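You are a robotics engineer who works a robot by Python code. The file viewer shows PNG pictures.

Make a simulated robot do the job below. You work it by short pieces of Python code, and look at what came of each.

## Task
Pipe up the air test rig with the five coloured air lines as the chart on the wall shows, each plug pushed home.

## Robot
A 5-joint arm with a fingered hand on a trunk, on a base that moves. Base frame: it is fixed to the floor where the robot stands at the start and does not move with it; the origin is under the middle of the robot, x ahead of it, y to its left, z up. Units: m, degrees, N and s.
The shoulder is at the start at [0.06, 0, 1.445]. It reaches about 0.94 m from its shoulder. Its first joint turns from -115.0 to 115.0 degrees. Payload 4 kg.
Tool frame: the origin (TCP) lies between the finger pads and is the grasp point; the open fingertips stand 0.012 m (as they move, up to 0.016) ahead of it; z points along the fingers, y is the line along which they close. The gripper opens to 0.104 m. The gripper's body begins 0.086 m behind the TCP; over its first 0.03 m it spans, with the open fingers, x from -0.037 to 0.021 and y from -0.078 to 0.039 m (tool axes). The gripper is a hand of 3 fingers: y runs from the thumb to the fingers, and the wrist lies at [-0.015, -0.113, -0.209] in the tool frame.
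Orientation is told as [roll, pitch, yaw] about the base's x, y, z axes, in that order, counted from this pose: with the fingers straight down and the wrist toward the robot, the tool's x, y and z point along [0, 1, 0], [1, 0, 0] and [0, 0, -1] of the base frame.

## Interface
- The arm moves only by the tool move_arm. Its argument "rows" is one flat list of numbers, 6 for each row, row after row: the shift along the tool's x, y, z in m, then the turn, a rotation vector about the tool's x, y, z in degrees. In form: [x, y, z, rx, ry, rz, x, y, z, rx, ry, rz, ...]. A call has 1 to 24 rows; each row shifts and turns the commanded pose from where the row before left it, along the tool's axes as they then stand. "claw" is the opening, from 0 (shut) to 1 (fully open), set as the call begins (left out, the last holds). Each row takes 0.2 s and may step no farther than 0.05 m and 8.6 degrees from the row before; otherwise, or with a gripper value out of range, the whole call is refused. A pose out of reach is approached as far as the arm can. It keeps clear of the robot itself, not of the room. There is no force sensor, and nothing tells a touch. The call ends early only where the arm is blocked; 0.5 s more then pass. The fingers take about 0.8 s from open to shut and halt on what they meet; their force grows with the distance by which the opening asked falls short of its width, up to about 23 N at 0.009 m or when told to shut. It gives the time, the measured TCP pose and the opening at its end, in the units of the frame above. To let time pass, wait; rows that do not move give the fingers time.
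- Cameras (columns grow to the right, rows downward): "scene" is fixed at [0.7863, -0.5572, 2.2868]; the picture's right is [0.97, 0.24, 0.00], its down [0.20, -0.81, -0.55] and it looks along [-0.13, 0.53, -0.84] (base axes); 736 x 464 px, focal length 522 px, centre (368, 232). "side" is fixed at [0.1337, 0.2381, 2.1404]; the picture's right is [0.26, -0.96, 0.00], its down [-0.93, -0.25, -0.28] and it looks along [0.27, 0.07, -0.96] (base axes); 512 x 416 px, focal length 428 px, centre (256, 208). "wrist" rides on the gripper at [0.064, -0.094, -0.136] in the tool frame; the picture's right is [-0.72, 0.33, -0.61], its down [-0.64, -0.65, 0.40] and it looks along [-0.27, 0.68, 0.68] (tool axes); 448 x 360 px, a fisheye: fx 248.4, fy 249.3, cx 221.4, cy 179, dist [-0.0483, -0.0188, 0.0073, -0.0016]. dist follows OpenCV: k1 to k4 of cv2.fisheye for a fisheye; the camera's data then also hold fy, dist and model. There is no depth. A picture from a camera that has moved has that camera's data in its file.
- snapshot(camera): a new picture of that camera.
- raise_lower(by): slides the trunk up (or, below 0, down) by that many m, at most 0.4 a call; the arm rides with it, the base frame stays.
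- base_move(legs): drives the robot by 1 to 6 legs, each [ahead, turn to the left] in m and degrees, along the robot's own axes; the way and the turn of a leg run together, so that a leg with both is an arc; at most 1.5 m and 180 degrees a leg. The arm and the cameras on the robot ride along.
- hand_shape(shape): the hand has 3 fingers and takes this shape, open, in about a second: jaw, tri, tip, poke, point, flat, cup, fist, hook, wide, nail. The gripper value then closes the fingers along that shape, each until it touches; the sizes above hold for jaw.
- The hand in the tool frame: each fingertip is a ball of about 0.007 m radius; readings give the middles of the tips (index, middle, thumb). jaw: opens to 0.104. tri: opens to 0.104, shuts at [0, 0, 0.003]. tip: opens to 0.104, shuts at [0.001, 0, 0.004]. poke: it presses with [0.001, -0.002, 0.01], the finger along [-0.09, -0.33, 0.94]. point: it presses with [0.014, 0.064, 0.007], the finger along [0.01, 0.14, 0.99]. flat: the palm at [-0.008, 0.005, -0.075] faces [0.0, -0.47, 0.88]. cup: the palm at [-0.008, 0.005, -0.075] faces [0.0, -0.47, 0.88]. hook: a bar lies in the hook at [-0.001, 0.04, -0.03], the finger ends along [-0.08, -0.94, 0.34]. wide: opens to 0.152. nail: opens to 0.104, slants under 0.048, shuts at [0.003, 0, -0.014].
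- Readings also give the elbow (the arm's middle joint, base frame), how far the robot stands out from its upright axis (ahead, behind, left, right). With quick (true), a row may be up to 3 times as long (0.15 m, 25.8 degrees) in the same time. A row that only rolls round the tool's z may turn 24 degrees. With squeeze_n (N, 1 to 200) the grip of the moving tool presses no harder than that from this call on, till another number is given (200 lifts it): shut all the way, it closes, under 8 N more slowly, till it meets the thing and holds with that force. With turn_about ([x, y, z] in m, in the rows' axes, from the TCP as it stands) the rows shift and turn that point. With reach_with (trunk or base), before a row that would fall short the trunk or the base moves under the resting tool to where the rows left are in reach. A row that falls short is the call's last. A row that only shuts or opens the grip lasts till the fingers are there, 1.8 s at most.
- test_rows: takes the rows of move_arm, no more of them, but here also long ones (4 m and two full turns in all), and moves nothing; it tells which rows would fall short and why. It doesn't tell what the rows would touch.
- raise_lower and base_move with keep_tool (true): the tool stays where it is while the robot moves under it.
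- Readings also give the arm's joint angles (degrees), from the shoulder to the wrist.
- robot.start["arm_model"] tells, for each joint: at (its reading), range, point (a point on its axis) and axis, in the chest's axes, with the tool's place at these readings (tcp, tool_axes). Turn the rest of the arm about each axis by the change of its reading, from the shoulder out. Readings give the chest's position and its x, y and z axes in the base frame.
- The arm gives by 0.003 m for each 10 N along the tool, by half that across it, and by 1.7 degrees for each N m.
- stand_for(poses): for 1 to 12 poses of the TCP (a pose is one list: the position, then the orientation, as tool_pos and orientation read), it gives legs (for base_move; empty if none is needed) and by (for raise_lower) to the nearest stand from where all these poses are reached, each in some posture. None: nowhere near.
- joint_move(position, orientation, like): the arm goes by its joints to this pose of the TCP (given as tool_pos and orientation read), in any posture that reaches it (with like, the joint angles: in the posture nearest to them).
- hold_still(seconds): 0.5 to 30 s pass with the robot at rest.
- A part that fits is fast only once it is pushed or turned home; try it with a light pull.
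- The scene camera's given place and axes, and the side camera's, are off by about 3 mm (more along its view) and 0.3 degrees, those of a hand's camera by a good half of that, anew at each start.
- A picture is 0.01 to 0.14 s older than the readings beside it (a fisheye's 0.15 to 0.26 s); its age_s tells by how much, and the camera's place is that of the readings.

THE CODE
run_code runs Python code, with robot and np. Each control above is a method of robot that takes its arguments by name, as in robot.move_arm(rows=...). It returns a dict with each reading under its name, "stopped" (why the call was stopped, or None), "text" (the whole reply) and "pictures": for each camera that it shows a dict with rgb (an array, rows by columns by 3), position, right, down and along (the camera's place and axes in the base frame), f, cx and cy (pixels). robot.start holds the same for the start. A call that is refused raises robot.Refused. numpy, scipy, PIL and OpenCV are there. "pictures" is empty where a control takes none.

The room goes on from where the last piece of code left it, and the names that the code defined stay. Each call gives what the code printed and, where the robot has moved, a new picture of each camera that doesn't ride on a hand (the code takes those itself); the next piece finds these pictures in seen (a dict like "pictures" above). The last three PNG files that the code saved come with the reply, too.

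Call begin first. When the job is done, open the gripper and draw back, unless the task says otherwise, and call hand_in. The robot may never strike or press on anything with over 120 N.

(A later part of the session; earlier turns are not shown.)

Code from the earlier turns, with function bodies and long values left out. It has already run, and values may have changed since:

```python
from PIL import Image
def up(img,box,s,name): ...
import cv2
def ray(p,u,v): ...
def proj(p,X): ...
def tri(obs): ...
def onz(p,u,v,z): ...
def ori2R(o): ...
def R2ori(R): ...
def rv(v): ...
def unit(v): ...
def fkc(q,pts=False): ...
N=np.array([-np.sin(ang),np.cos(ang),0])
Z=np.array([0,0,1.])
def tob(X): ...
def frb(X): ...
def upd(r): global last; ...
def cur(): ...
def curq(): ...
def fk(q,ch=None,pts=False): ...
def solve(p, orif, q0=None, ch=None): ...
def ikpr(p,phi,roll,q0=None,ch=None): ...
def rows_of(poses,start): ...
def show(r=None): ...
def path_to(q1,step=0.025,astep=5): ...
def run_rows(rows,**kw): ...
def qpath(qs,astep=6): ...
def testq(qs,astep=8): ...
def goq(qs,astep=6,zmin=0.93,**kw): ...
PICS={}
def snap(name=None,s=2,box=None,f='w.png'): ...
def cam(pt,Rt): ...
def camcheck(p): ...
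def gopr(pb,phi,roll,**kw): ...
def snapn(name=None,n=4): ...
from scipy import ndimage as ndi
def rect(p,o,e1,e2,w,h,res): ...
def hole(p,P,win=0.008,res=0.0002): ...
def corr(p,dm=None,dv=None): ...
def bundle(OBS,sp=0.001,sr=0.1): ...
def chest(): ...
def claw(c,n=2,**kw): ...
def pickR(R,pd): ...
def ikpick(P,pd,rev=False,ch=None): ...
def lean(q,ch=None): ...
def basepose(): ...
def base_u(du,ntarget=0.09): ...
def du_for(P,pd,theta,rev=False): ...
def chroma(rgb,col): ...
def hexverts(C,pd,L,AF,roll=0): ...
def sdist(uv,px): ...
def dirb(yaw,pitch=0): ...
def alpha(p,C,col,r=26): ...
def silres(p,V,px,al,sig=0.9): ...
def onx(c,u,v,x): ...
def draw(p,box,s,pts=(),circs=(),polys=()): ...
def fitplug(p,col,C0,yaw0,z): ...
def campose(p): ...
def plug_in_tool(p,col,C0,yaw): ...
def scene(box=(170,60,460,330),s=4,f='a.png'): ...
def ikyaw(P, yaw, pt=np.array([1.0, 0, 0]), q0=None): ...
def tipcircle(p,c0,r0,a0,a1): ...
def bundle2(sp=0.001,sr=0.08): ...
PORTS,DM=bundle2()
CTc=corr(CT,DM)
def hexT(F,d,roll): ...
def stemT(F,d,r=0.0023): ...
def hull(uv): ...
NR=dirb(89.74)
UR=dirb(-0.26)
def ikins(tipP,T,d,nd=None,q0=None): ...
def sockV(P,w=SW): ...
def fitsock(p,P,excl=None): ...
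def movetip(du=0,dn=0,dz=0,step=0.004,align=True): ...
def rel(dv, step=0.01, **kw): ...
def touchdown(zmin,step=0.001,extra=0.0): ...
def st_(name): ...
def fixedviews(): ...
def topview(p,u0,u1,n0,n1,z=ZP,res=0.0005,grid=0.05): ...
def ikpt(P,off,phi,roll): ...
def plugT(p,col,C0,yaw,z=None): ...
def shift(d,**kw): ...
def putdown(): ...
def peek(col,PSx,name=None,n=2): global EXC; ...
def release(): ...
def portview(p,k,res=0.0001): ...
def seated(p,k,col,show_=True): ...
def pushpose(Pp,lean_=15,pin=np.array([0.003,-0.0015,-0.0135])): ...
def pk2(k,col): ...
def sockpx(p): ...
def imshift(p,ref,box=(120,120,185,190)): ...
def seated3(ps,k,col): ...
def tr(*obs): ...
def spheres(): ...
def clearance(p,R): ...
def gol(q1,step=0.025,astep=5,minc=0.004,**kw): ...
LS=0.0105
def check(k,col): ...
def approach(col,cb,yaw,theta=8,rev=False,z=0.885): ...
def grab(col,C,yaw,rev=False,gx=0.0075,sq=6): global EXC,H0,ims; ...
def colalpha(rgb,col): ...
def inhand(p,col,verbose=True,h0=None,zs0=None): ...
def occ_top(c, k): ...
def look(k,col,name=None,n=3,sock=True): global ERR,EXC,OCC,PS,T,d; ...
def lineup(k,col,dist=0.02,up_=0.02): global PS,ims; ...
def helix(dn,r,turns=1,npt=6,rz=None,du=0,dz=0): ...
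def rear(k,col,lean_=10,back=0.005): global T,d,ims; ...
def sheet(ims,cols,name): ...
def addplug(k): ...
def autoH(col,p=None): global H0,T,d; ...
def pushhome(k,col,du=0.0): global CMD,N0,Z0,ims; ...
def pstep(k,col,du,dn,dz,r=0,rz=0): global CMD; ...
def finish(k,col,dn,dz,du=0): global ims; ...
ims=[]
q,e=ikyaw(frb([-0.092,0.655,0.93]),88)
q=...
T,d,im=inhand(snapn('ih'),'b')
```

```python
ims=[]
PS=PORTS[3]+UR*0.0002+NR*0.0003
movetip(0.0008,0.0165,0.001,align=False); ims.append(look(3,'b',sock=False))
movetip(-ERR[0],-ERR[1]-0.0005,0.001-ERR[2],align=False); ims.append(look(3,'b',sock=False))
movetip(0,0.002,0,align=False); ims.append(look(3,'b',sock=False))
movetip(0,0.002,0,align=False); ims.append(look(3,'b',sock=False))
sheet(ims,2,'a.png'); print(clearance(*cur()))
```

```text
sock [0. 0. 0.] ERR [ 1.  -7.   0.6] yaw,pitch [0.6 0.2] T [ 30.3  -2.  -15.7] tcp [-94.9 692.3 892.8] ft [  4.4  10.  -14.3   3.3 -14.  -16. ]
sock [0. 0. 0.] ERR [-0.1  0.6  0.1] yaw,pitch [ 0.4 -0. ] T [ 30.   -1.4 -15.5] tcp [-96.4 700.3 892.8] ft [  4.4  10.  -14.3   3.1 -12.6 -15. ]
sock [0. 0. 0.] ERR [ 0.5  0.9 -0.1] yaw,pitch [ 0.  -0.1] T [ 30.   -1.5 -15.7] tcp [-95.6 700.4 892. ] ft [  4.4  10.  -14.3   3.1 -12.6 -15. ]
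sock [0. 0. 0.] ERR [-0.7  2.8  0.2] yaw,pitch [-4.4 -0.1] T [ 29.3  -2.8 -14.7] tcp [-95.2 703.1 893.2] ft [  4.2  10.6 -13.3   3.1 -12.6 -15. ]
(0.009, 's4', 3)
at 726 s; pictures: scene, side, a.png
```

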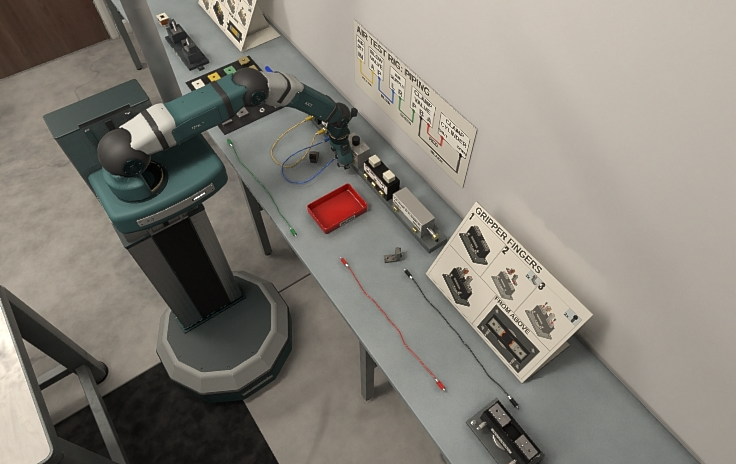

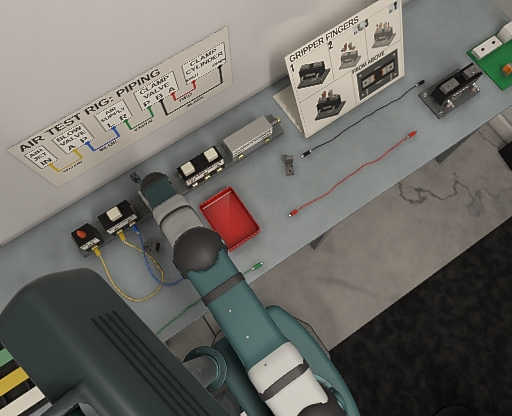

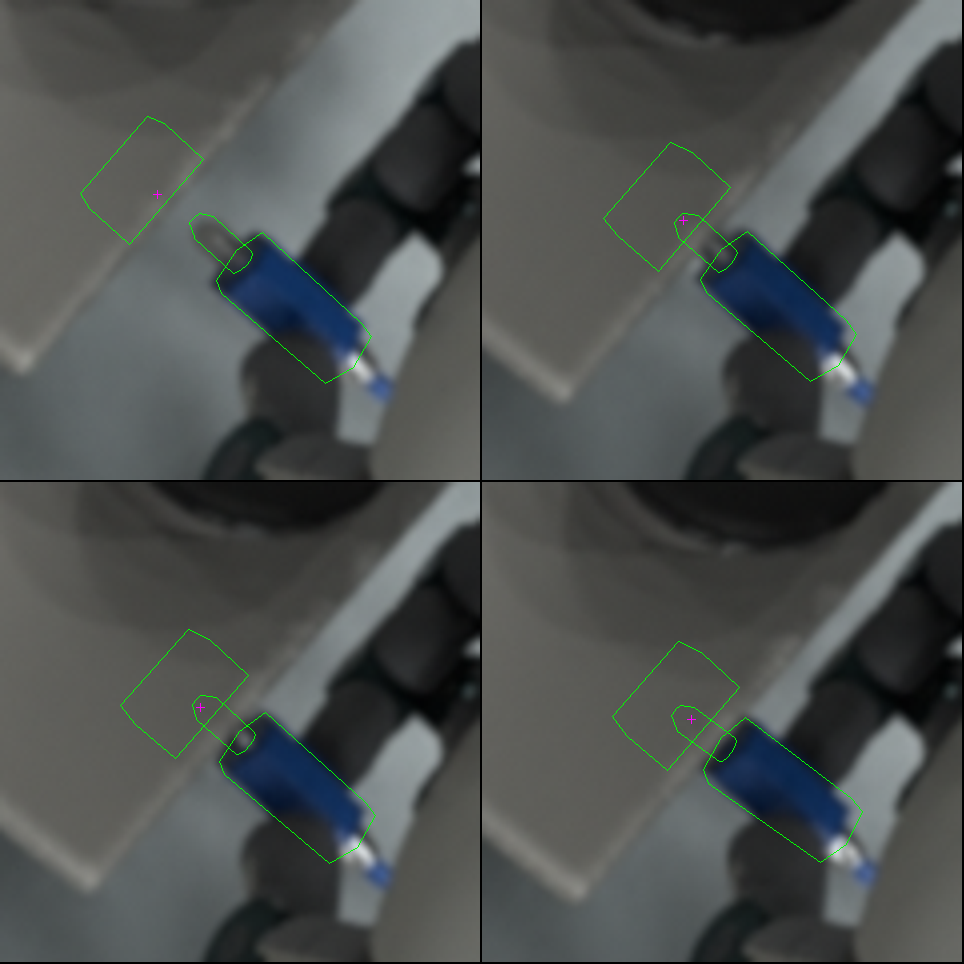

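```python
ims=[]
for i in range(3):
    helix(0.0015,0.0006,rz=0.0012,dz=0.0006); ims.append(look(3,'b',sock=False)); print(clearance(*cur()))
sheet(ims,3,'a.png')
```

```text
sock [0. 0. 0.] ERR [-4.4 -0.6  2.2] yaw,pitch [-16.4   0.1] T [ 25.6  -6.3 -13.6] tcp [-95.6 703.5 892.9] ft [  4.2  10.6 -13.3   1.9 -12.3 -16. ]
(0.0075, 's4', 14)
sock [0. 0. 0.] ERR [-5.6 -0.1  2.3] yaw,pitch [-18.9   0.1] T [ 24.5  -6.9 -12.6] tcp [-95.8 705.1 894.2] ft [  4.2  10.6 -13.3   1.9 -12.3 -16. ]
(0.0061, 's4', 14)
sock [0. 0. 0.] ERR [-6.   1.9  2.8] yaw,pitch [-19.3   0.1] T [ 24.2  -6.8 -11.6] tcp [-95.6 707.5 895.3] ft [  4.6  10.8 -12.    3.6 -12.2 -15.7]
(0.0047, 's4', 14)
at 733 s; pictures: scene, side, a.png
```

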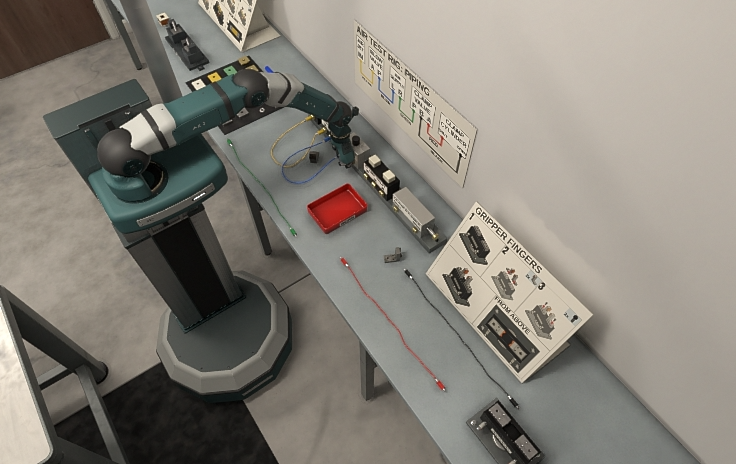

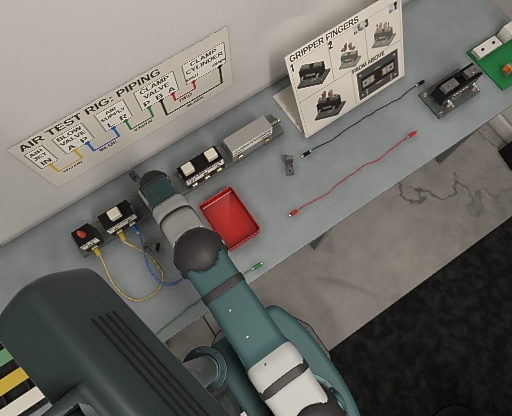

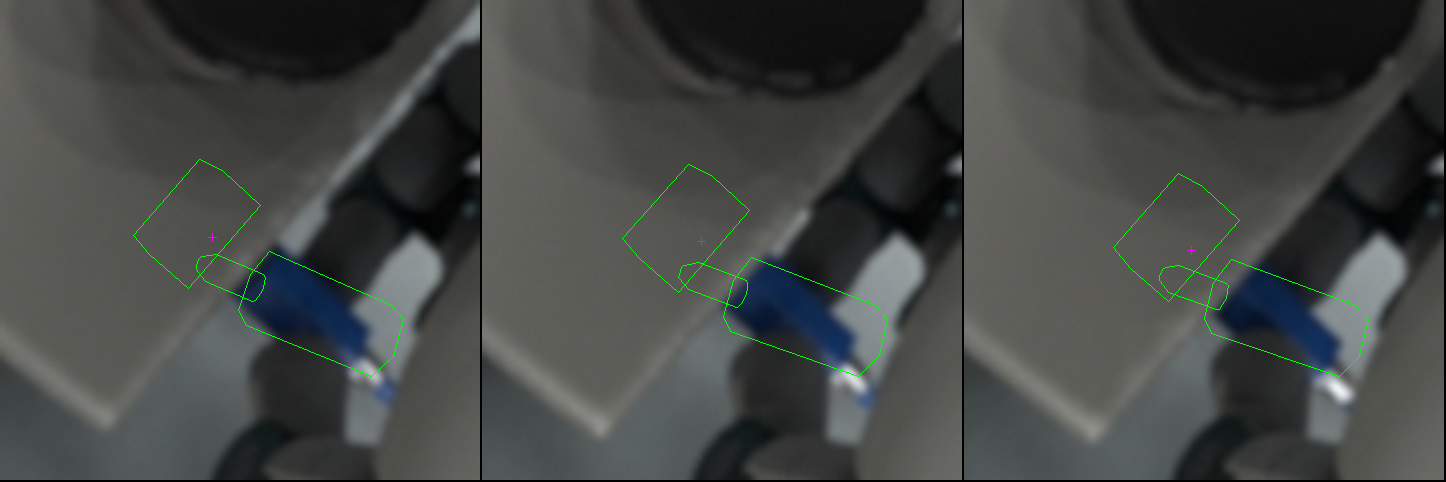

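```python
def rearx(p,col,T0,d0):
    # place of the body's rear edge along the plug's axis, in the tool frame
    F=T0-d0*LS; ss=np.arange(-0.040,-0.010,0.0002); ey=unit(np.cross([0,0,1.],d0)); prof=0
    ch=chroma(p['rgb'],col)
    for oy,oz in ((0.0045,-0.002),(0.0035,-0.004),(0.005,0.0)):
        uv=proj(CTc,F+ss[:,None]*d0+ey*oy+np.array([0,0,oz])); prof=prof+ndi.map_coordinates(ch,[uv[:,1],uv[:,0]],order=1)
    g=ndi.gaussian_filter1d(prof,4,order=1); return ss[np.argmax(g)]
T0,d0,_=inhand(PICS['ih'],'b'); s0=rearx(PICS['ih'],'b',T0,d0); print(s0)
def depth(col):
    global T,d
    p=snapn('dp',3); s=rearx(p,col,T0,d0)-s0; t,R=campose(p); T=T0+d0*s; d=d0
    tip=0.5*(t+R@T+cur()[0]+cur()[1]@T); e=np.array([(tip-PS)@UR,(tip-PS)@NR,tip[2]-PS[2]])
    print('slid %.1f'%(s*1e3),'tip',(e*1e3).round(1),'tcp',(tob(t)*1e3).round(1),clearance(*cur()))
    F=T-d*LS; return draw(p,(160,160,280,280),4,polys=[hull(proj(CTc,hexT(F,d,20)))])
T0=T0-d0*0.0012; s0+=0.0012
ims=[depth('b')]; sheet(ims,1,'a.png')
```

```text
inhand x [ 0.021  -0.0014 -0.0144 -0.0094 -0.0556 20.9847] tip [ 0.0315 -0.0017 -0.016 ] h -0.050 cost 20.1
-0.025600000000000088
slid -4.4 tip [-0.1  3.4  2.8] tcp [-95.6 707.5 895.3] (0.0047, 's4', 14)
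at 733 s; pictures: a.png
```

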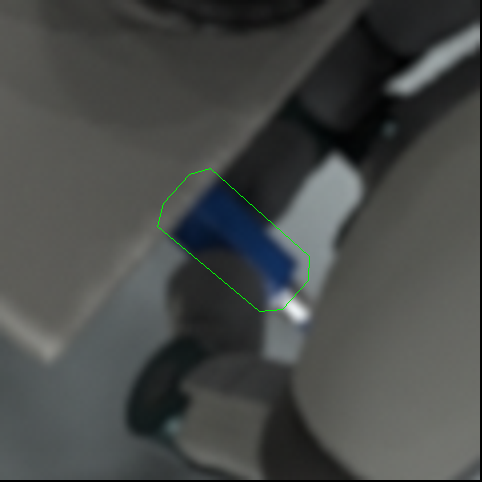

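```python
ims=[]
movetip(0,0,-0.0015,align=False); ims.append(depth('b'))
claw(0.0,n=2,squeeze_n=10); upd(robot.hold_still(seconds=0.5)); ims.append(depth('b'))
helix(0.001,0.0006,rz=0.0012,dz=0.0); ims.append(depth('b'))
helix(0.001,0.0006,rz=0.0012,dz=0.0); ims.append(depth('b'))
sheet(ims,2,'a.png')
```

```text
slid -4.6 tip [0.  3.9 2. ] tcp [-95.9 708.2 894.7] (0.004, 's4', 14)
slid -9.6 tip [ 0.6 -0.9  2.1] tcp [-95.3 708.4 894.8] (0.0039, 's4', 14)
slid -9.8 tip [ 0.  -0.9  1.6] tcp [-95.9 708.6 894.4] (0.0036, 's4', 14)
slid -10.0 tip [-0.8 -1.1  1.2] tcp [-96.5 708.4 892.8] (0.0034, 's4', 14)
at 739 s; pictures: scene, side, a.png
```

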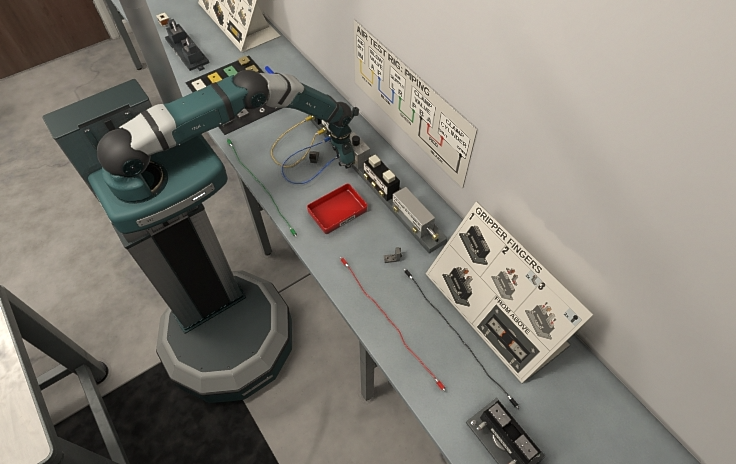

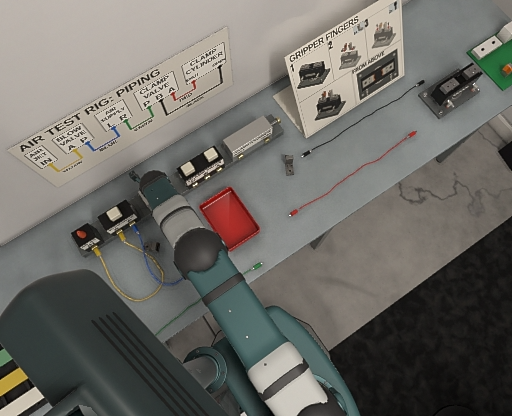

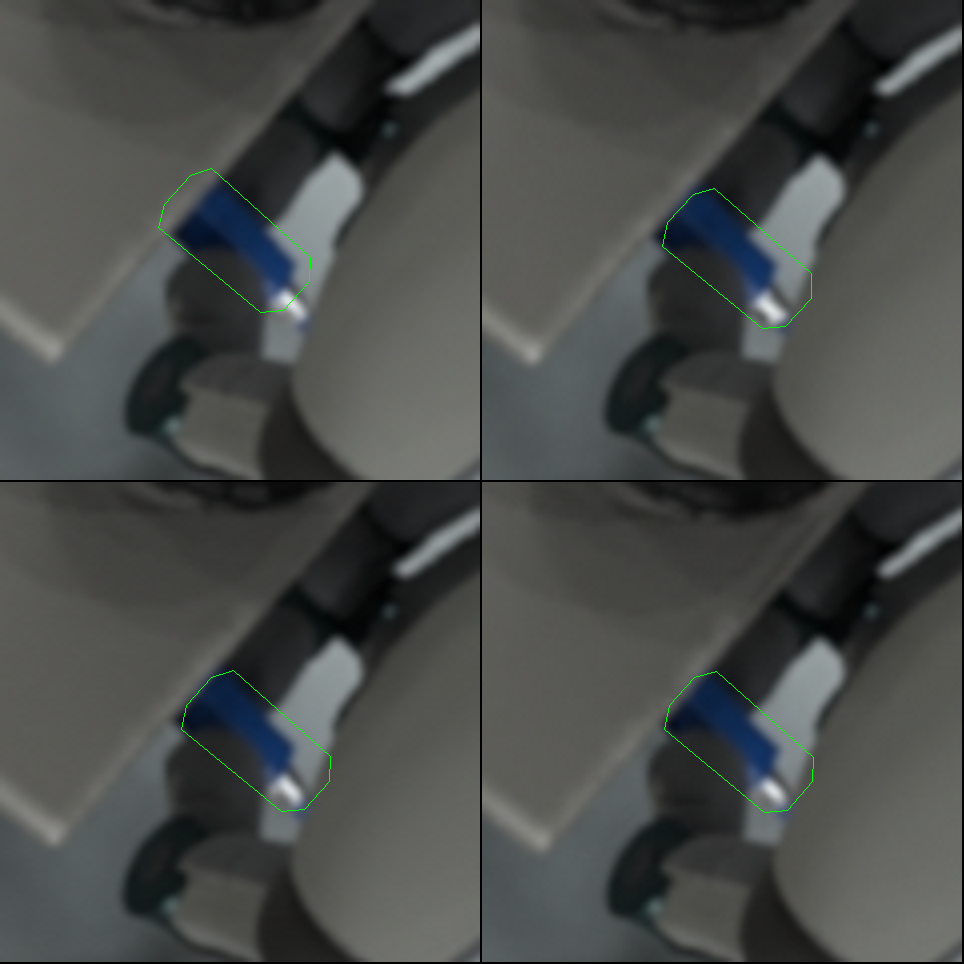

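```python
T=T0-d0*0.003; d=d0
movetip(0,-0.0025,-0.0005,align=False)
release()
rear(3,'b')
sheet(ims,3,'a.png')
```

```text
clear (0.0327, 's4', 13) t 744.4 stop None tcp(b) [-0.0842  0.6808  0.9279] ori [11.8, 36.3, -33.6] open 0.023 q [-89.1  65.9  84.8  19.6  89.4] base [-0.1167  0.0878] -40.3 chestz 1.3478
gap 6.4 lat -1.1 yaw -3.6 sock [ 0.9267  0.0915 17.093 ]
clear (0.0262, 's4', 13) t 745.7 stop None tcp(b) [-0.0832  0.6917  0.9115] ori [12.2, 36.3, -33.3] open 0.023 q [-89.1  69.2  81.   19.7  89.4] base [-0.1167  0.0878] -40.3 chestz 1.3478
clear (0.0204, 's4', 14) t 746.9 stop None tcp(b) [-0.0988  0.693   0.8921] ori [12.2, 36.5, -33.3] open 0.023 q [-90.6  72.2  78.5  19.2  90.9] base [-0.1167  0.0878] -40.3 chestz 1.3478
gap 5.7 lat -0.6 yaw -3.5 sock [ 0.217   0.2963 16.5391]
   ft [  1.9  18.7 -13.9   1.3 -20.3 -15.7] 0.023 tcp [-98.6497 693.6581 892.3589] None
pin err [0.0004 0.0011 0.0001]
gap 5.8 lat -0.5 yaw -3.4 sock [-0.4597 -0.4213 16.8139]
   ft [  1.9  18.7 -13.9   1.3 -20.3 -15.7] 0.023 tcp [-99.0336 693.8222 894.0804] None
at 748 s; pictures: scene, side, a.png
```

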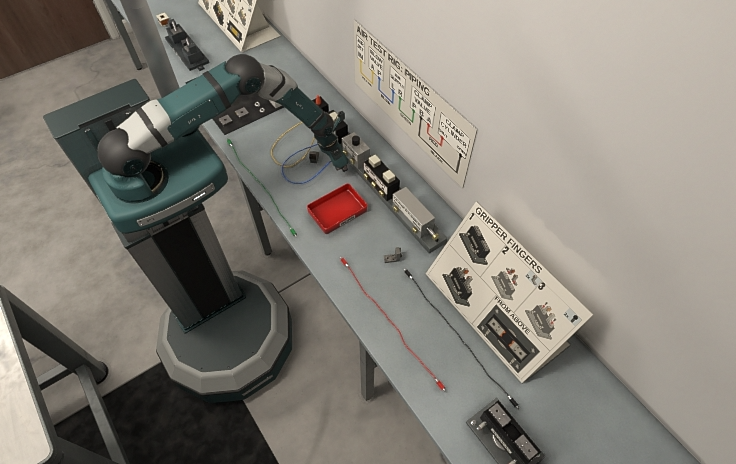

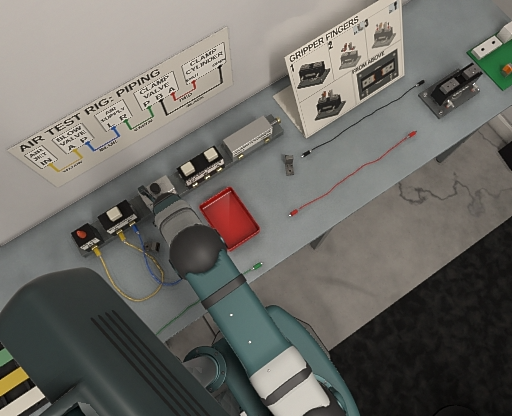

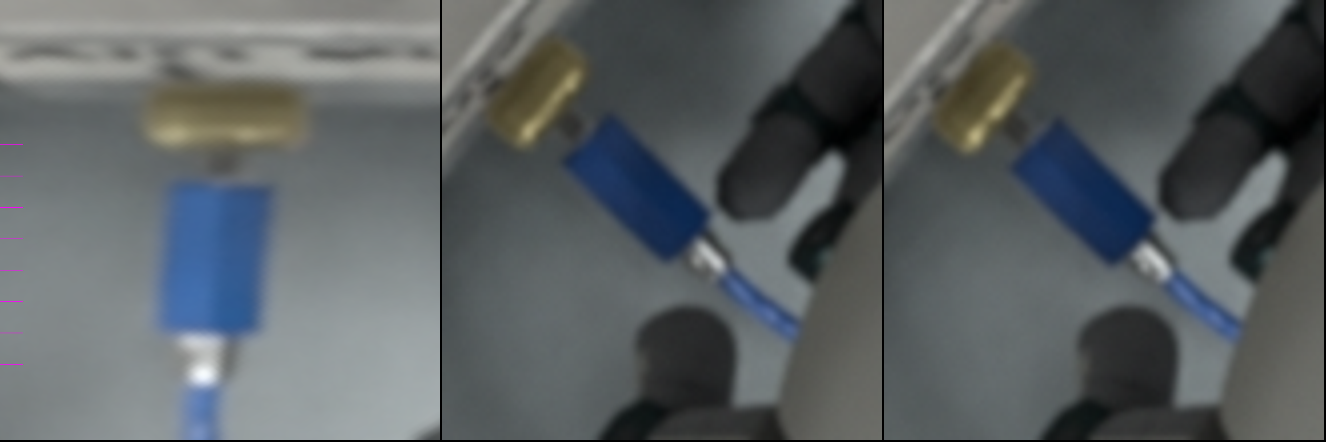

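```python
g=pushhome(3,'b',du=0.001)
ims=ims[-1:]
pstep(3,'b',0,0.002,-0.002); pstep(3,'b',0,0.0015,0.0025); pstep(3,'b',0,0.0005,-0.001,r=0.001,rz=0.002)
sheet(ims,4,'a.png')
```

```text
gap 5.5 lat -0.7 yaw -2.4 sock [ 0.0266  0.6297 16.5402]
   ft [  3.8   8.9 -13.5   3.   -8.5 -16.7] 0.004 tcp [-98.0797 694.7124 892.0253] None
gap 5.7 lat -1.0 yaw -1.0 sock [ 1.4751  0.1849 16.5919]
   ft [  4.2   8.3 -13.3   1.5  -9.9 -16.3] 0.0025 tcp [-95.6902 694.2141 894.0249] None
   cmd [1.  2.  0.7] defl n 2.2 z -0.4
gap 5.3 lat -1.0 yaw -0.6 sock [ 0.3819 -0.9238 16.5968]
   ft [  3.    7.7 -13.4   2.1  -8.4 -15.7] 0.002 tcp [-96.5969 693.9035 894.6769] None
   cmd [1.  4.  1.4] defl n 4.7 z -0.7
gap 4.7 lat -1.0 yaw -1.2 sock [ 1.1072 -1.0427 16.7336]
   ft [  2.6   8.  -13.    2.1  -8.4 -15.7] 0.0014 tcp [-96.1108 694.0928 893.5674] None
   cmd [1.  6.  2.1] defl n 5.9 z 0.5
gap 4.3 lat -1.0 yaw -1.9 sock [-0.2844 -0.7303 16.6965]
   ft [  3.6   7.6 -12.3   3.4  -7.9 -16.1] 0.0009 tcp [-97.6927 693.8551 896.0078] None
   cmd [1.  6.  4.1] defl n 6.6 z 0.5
gap 3.9 lat -0.8 yaw -1.0 sock [ 1.1251  0.0538 16.8262]
   ft [  3.6   7.6 -12.3   3.4  -7.9 -16.1] 0.0008 tcp [-95.4823 695.4659 892.4903] None
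   cmd [1.  7.  1.1] defl n 6.6 z 0.8
gap 1.8 lat -1.0 yaw -1.5 sock [ 0.2636  0.0875 16.7773]
   ft [  3.6   7.6 -12.3   3.4  -7.9 -16.1] 0.0008 tcp [-96.8715 697.4232 895.4797] None
   cmd [1.  8.  4.1] defl n 5.2 z 0.9
gap 1.5 lat -0.6 yaw -1.2 sock [-0.2738  0.8241 16.9793]
   ft [  3.6   7.6 -12.3   3.4  -7.9 -16.1] 0.0008 tcp [-96.8911 698.8583 894.5056] None
   cmd [ 1.  10.   2.1] defl n 6.4 z 0.2
gap 1.5 lat -0.8 yaw -1.1 sock [ 0.891   0.0284 17.1671]
   ft [  3.6   7.6 -12.3   3.4  -7.9 -16.1] 0.0008 tcp [-95.8137 697.999  895.6686] None
   cmd [ 1.  11.5  4.6] defl n 8.1 z 1.7
gap 1.2 lat -0.9 yaw 2.0 sock [ 1.0121  0.6606 17.132 ]
   ft [  3.6   7.6 -12.3   3.4  -7.9 -16.1] 0.0009 tcp [-94.2736 698.7835 895.6266] None
   cmd [ 1.  12.   3.6] defl n 8.0 z 0.8
at 762 s; pictures: scene, side, a.png
```

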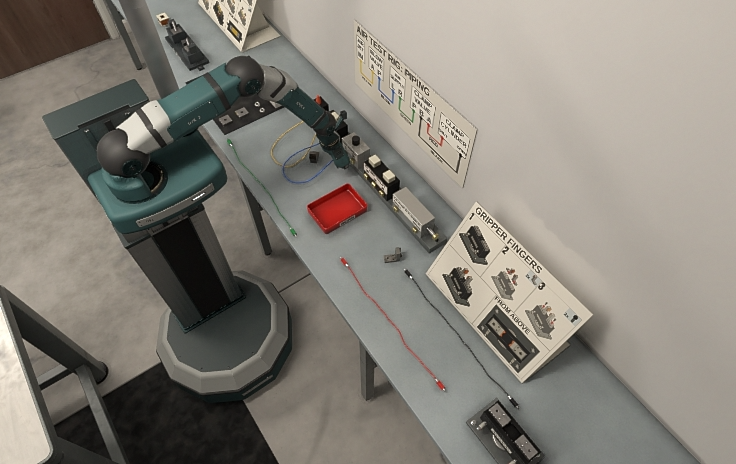

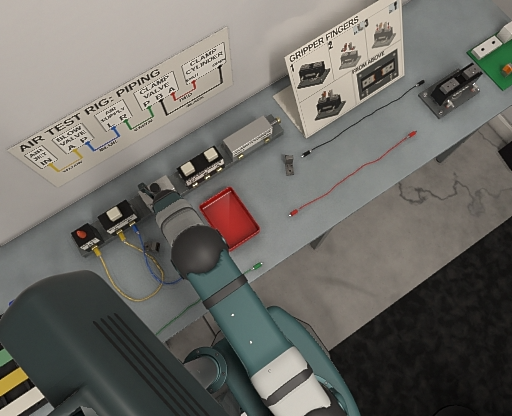

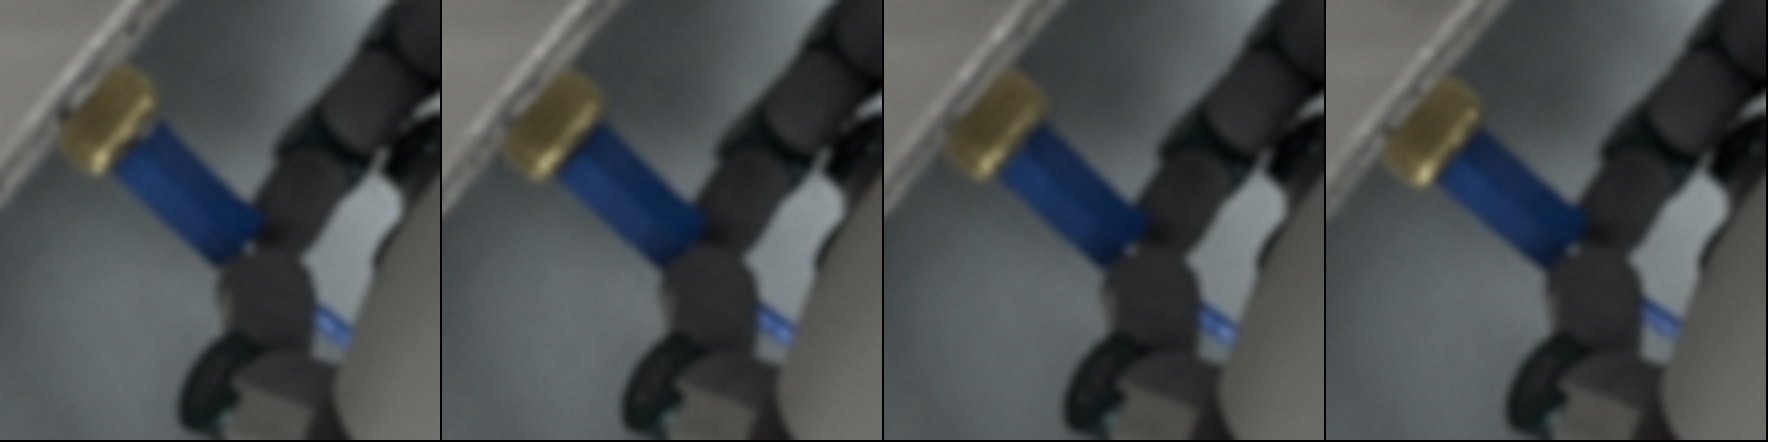

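```python
finish(3,'b',0.008,0.002,du=-0.001)
gopr([-0.08,0.55,1.0],180,86)
sc,sd=fixedviews()
Image.fromarray(topview(sc,-0.6,0.4,0.36,0.82,res=0.0008)).save('b.png')
```

```text
gap 1.1 lat -1.0 yaw -0.5 sock [ 1.4115  1.1911 16.9507]
   ft [  5.2   7.3 -12.7   3.4  -7.9 -16.1] 0.001 tcp [-95.1817 698.9448 895.7361] None
gap 1.1 lat -0.7 yaw -2.7 sock [ 1.0576  0.3769 16.6155]
   ft [  5.2   7.3 -12.7   4.1  -8.4 -16.2] 0.001 tcp [-96.3866 697.2302 894.4785] None
clear (0.041, 'p3', 0) t 769.6 stop None tcp(b) [-0.0834  0.6664  0.9504] ori [-0.6, 37.0, -40.7] open 0.0229 q [-88.9  64.7  80.5  34.9  89. ] base [-0.1167  0.0878] -40.3 chestz 1.3477
gap 1.5 lat -1.0 yaw -2.8 sock [-0.3641  0.2465 16.5583]
clear (0.0642, 'p3', 0) t 771.7 stop None tcp(b) [-0.0807  0.5476  0.9988] ori [-0.2, 37.1, -38.2] open 0.0229 q [-88.3  46.8 111.5  21.4  86.2] base [-0.1167  0.0878] -40.3 chestz 1.3477
at 772 s; pictures: scene, side, a.png, b.png
```

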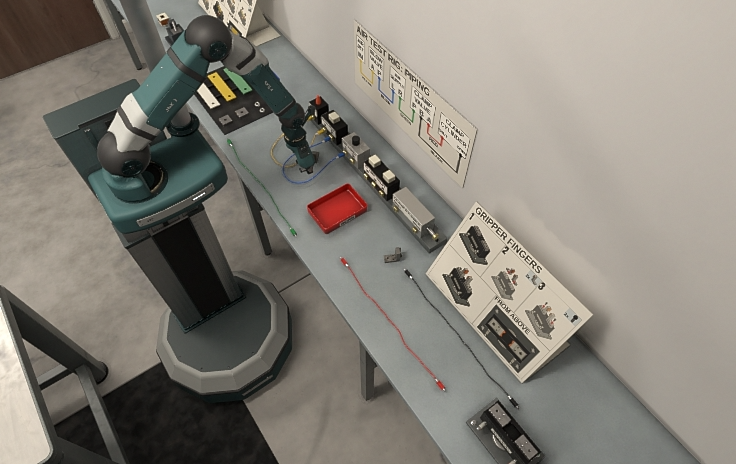

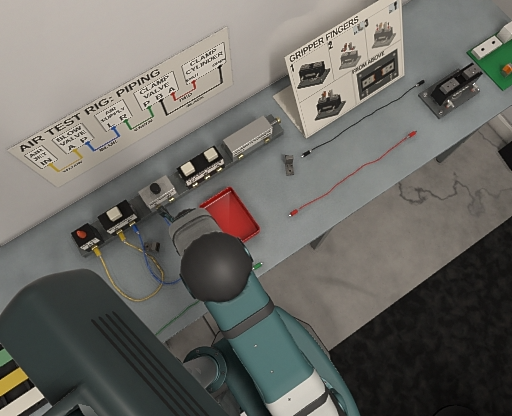

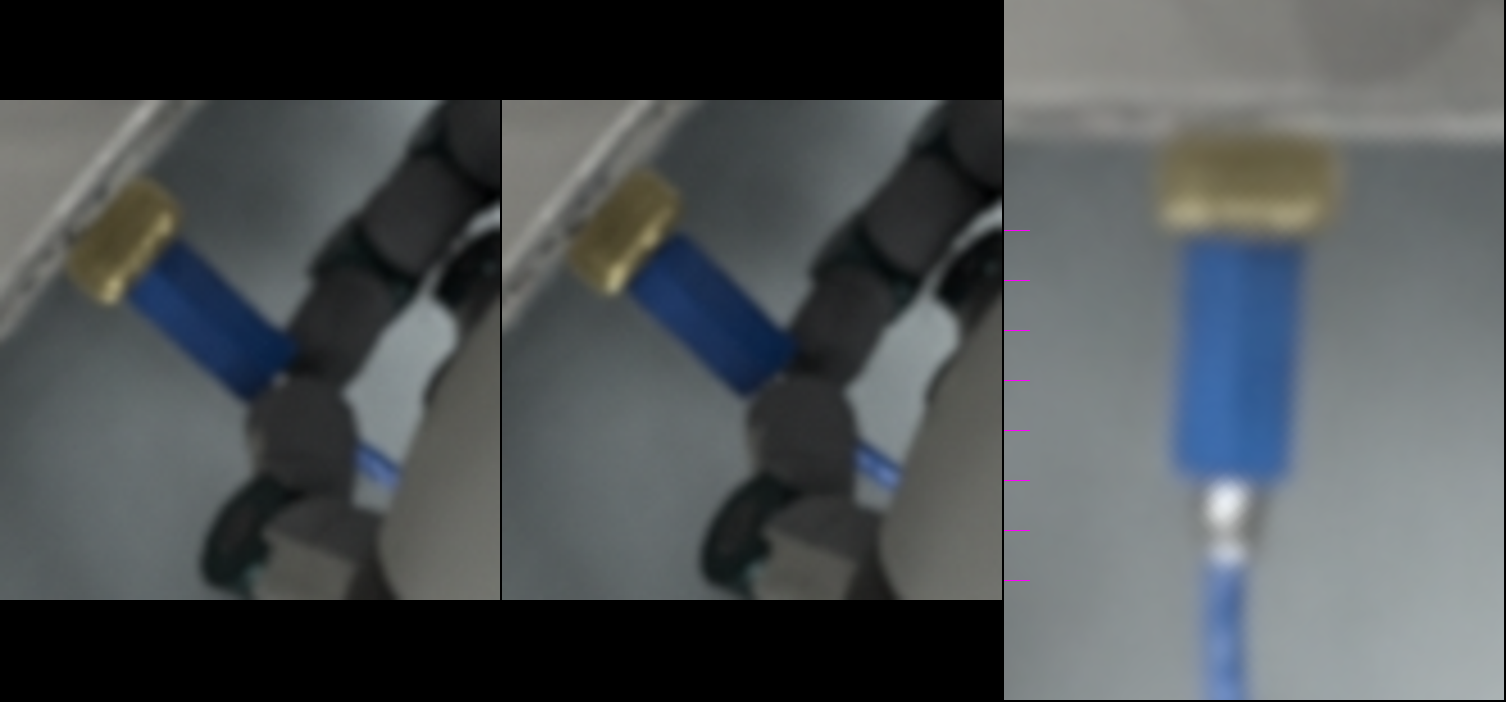

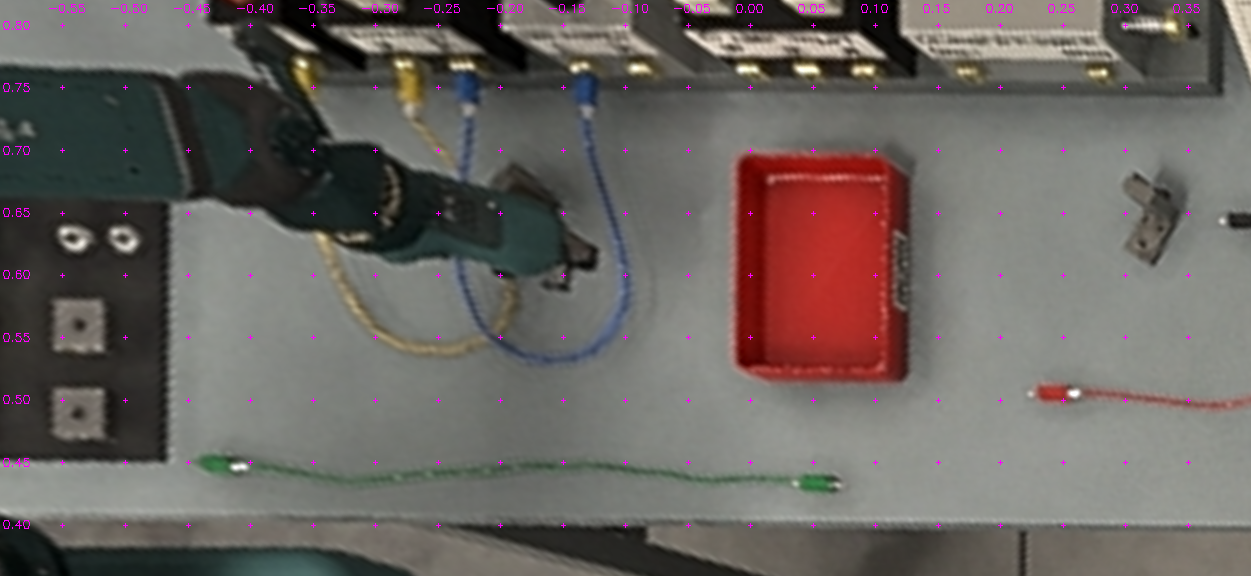

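```python
claw(0.25)
gopr([-0.06,0.47,1.0],190,120)
C,yaw=approach('g',[0.060,0.427],-1,theta=-6,rev=True)
```

```text
clear (0.1035, 'tray', 14) t 774.3 stop None tcp(b) [-0.0588  0.47    1.0021] ori [-10.9, 31.3, -79.4] open 0.0257 q [-86.7  42.3 122.3  25.8 119.6] base [-0.1167  0.0878] -40.3 chestz 1.3477
du 0.05547513914289767
t 775.8 stop None tcp(b) [-0.0029  0.4699  1.0029] ori [-10.7, 31.3, -79.2] open 0.0257 q [-86.7  42.2 122.4  25.6 119.6] base [-0.0588  0.0926] -40.2 chestz 1.3484
[-83.2304  58.2376 104.5755  54.4585 172.    ] 0.1332314251404655 -4.831448493362996
clear (0.0859, 'tray', 16) t 778.9 stop None tcp(b) [0.0482 0.4286 0.9549] ori [-4.6, -0.4, -130.9] open 0.0257 q [-83.2  58.2 104.7  54.2 172.2] base [-0.0588  0.0926] -40.2 chestz 1.3484
clear (0.0321, 'tray', 16) t 779.9 stop None tcp(b) [0.0492 0.4257 0.8851] ori [-4.9, -0.5, -131.0] open 0.0258 q [-83.   69.4  97.5  50.6 172. ] base [-0.0588  0.0926] -40.2 chestz 1.3484
plug(b) [0.059  0.4271 0.8565] yaw -5.2 cost 14.4 in tool [ 0.0111 -0.0009  0.0272] [ 0.9931  0.0836 -0.083 ]
at 780 s; pictures: scene, side, w.png, a.png
```

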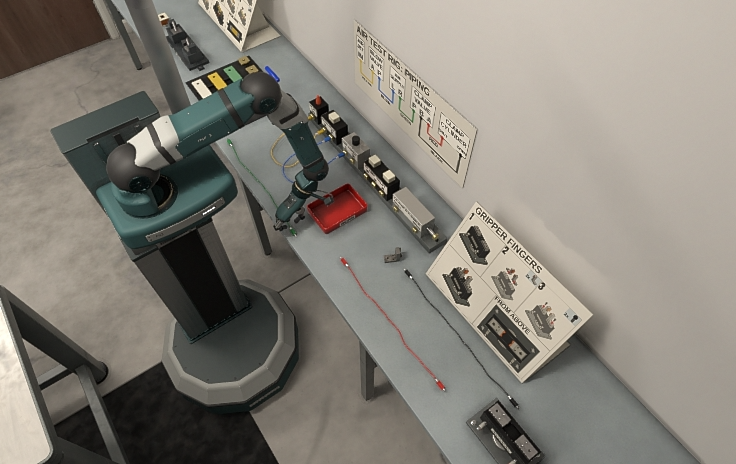

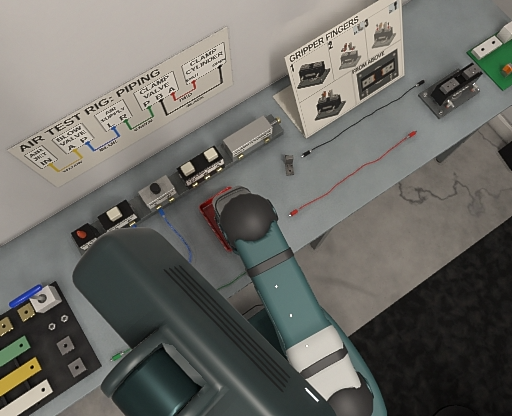

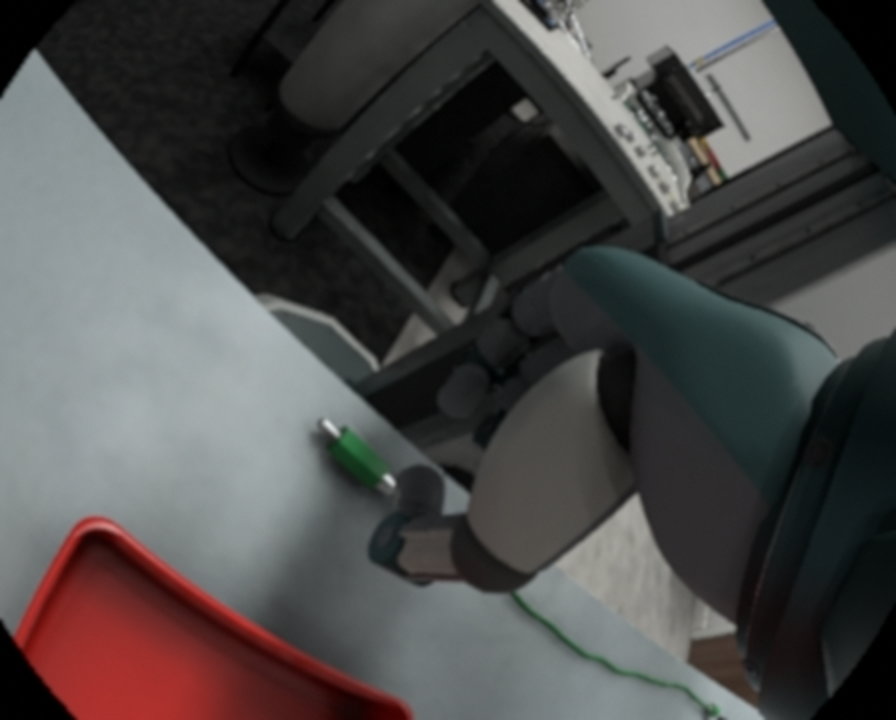

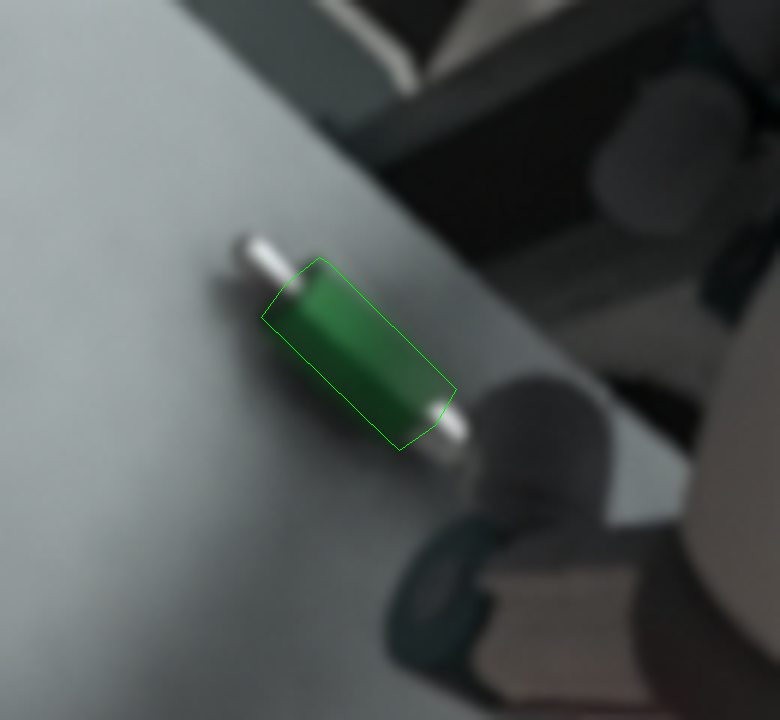

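```python
yaw=-3.5
du=du_for(C,dirb(yaw),-6.0,True); print(du)
if abs(du)>0.008:
    shift(0.02*Z); base_u(du)
q,e=ikpick(C+0.035*Z-0.008*dirb(yaw),dirb(yaw),True); print(q,e,lean(q)); gol(q)
q,e=ikpick(C-0.012*Z-0.008*dirb(yaw),dirb(yaw),True); print(clearance(*fk(q)))
grab('g',C,yaw,True)
```

```text
-0.016330689267548507
t 782.6 stop None tcp(b) [0.0331 0.4251 0.9055] ori [-5.7, -0.4, -130.0] open 0.0258 q [-83.   66.1  99.8  51.6 170.8] base [-0.0775  0.09  ] -40.3 chestz 1.3478
[-80.159   68.5395  97.2351  51.4971 172.    ] 0.022975305158213853 -4.831448743910914
clear (0.0352, 'tray', 16) t 783.2 stop None tcp(b) [0.0503 0.4291 0.8902] ori [-5.0, -0.5, -133.7] open 0.0258 q [-80.1  68.6  97.   51.7 171.7] base [-0.0775  0.0899] -40.3 chestz 1.3478
(0.0192, 'tray', 9)
lean -4.831448780673635 q [-80.069   74.8694  92.4859  49.9164 172.    ] 0.0069505412843120845
clear (0.0284, 'tray', 16) t 784.2 stop None tcp(b) [0.0501 0.4275 0.8649] ori [-4.7, -0.3, -134.2] open 0.0258 q [-80.   72.3  94.8  50.1 172.2] base [-0.0775  0.09  ] -40.3 chestz 1.3478
clear (0.0221, 'tray', 9) t 785.0 stop None tcp(b) [0.0502 0.4239 0.8517] ori [-4.7, -0.3, -134.2] open 0.0258 q [-80.1  74.6  93.2  49.5 172.2] base [-0.0775  0.09  ] -40.3 chestz 1.3478
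plug(b) [0.0596 0.4253 0.8565] yaw 2.5 cost 43.4 in tool [ 0.0069 -0.0012 -0.0047] [ 0.9912 -0.1045 -0.0818]
corr [-0.0013  0.0002  0.    ]
0.8484 [False False False]; 0.8459 [False False False]; 0.8449 [False False False]; 0.8449 [False False False]; 0.8446 [False False False]; 0.843 [False False False]; 0.8433 [False False  True]; [[0.0023, 0.0207, -0.0135], [-0.0087, -0.0035, -0.0471], [0.002, -0.0213, -0.0148]]
gr2 0.0117 [[0.0043, 0.0074, -0.0144], [-0.0087, -0.0035, -0.0471], [0.0021, -0.0198, -0.0147]] 0.8427
gr3 0.0073 [[0.0043, 0.0085, -0.0126], [-0.008, -0.0033, -0.0593], [0.0035, -0.0163, -0.0151]] 0.8574
gr4 0.0079 [[0.0037, 0.0079, -0.014], [-0.008, -0.0033, -0.0593], [0.0017, -0.0168, -0.015]] 0.8871
at 797 s; pictures: scene, side, a.png
```

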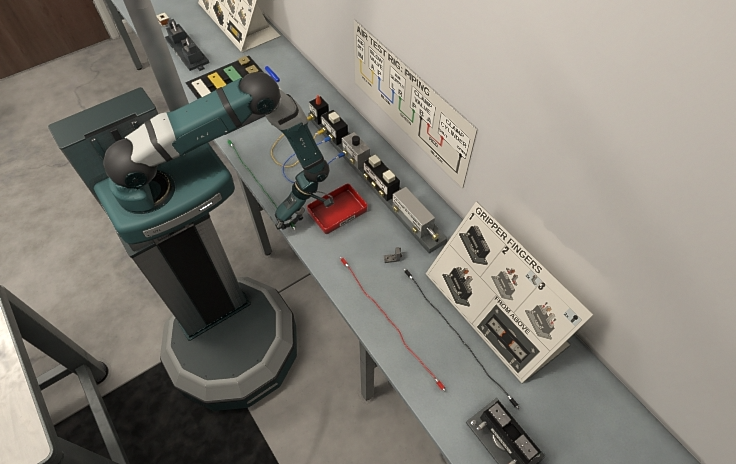

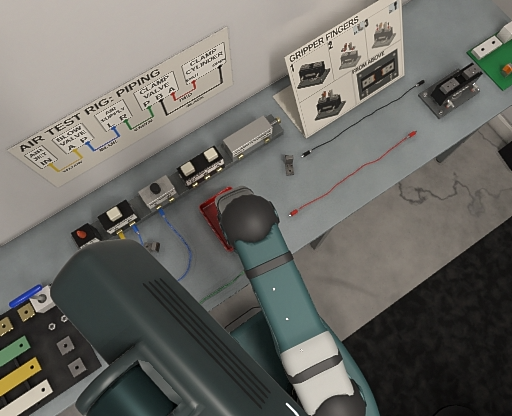

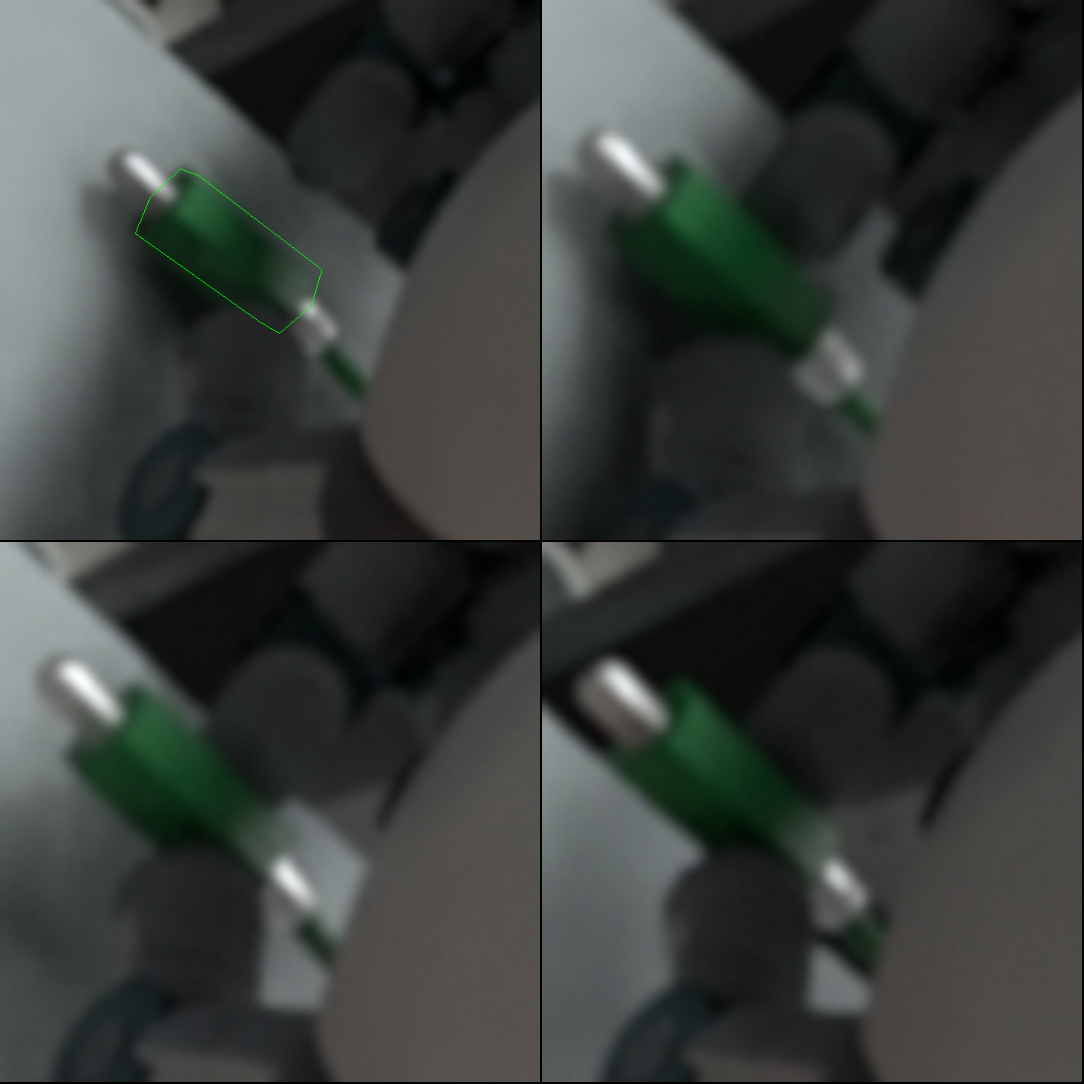

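```python
shift(0.06*Z,step=0.02)
q,e=ikyaw(frb([0.07,0.455,0.965]),12); print(q,e); gol(q); upd(robot.hold_still(seconds=0.5))
H0=autoH('g'); T,d,im=inhand(snapn('ih'),'g'); Image.fromarray(im).save('b.png')
sc,sd=fixedviews()
Image.fromarray(topview(sc,-0.6,0.4,0.36,0.82,res=0.0008)).save('a.png')
```

```text
[-76.0326  46.3585 130.0086   3.6329 154.1231] 7.316369732279782e-12
clear (0.0825, 'tray', 16) t 800.2 stop None tcp(b) [0.0717 0.4542 0.9682] ori [-0.2, 36.5, -118.5] open 0.0079 q [-75.8  46.1 130.    4.1 153.9] base [-0.0775  0.09  ] -40.3 chestz 1.3476
nn [0.0806 0.9959 0.0403] auto H0 -0.209
inhand x [ 0.0222 -0.0044 -0.0146 -0.0947 -0.1965 42.142 ] tip [ 0.0325 -0.0072 -0.0204] h -0.209 cost 13.9
at 801 s; pictures: scene, side, b.png, a.png
```

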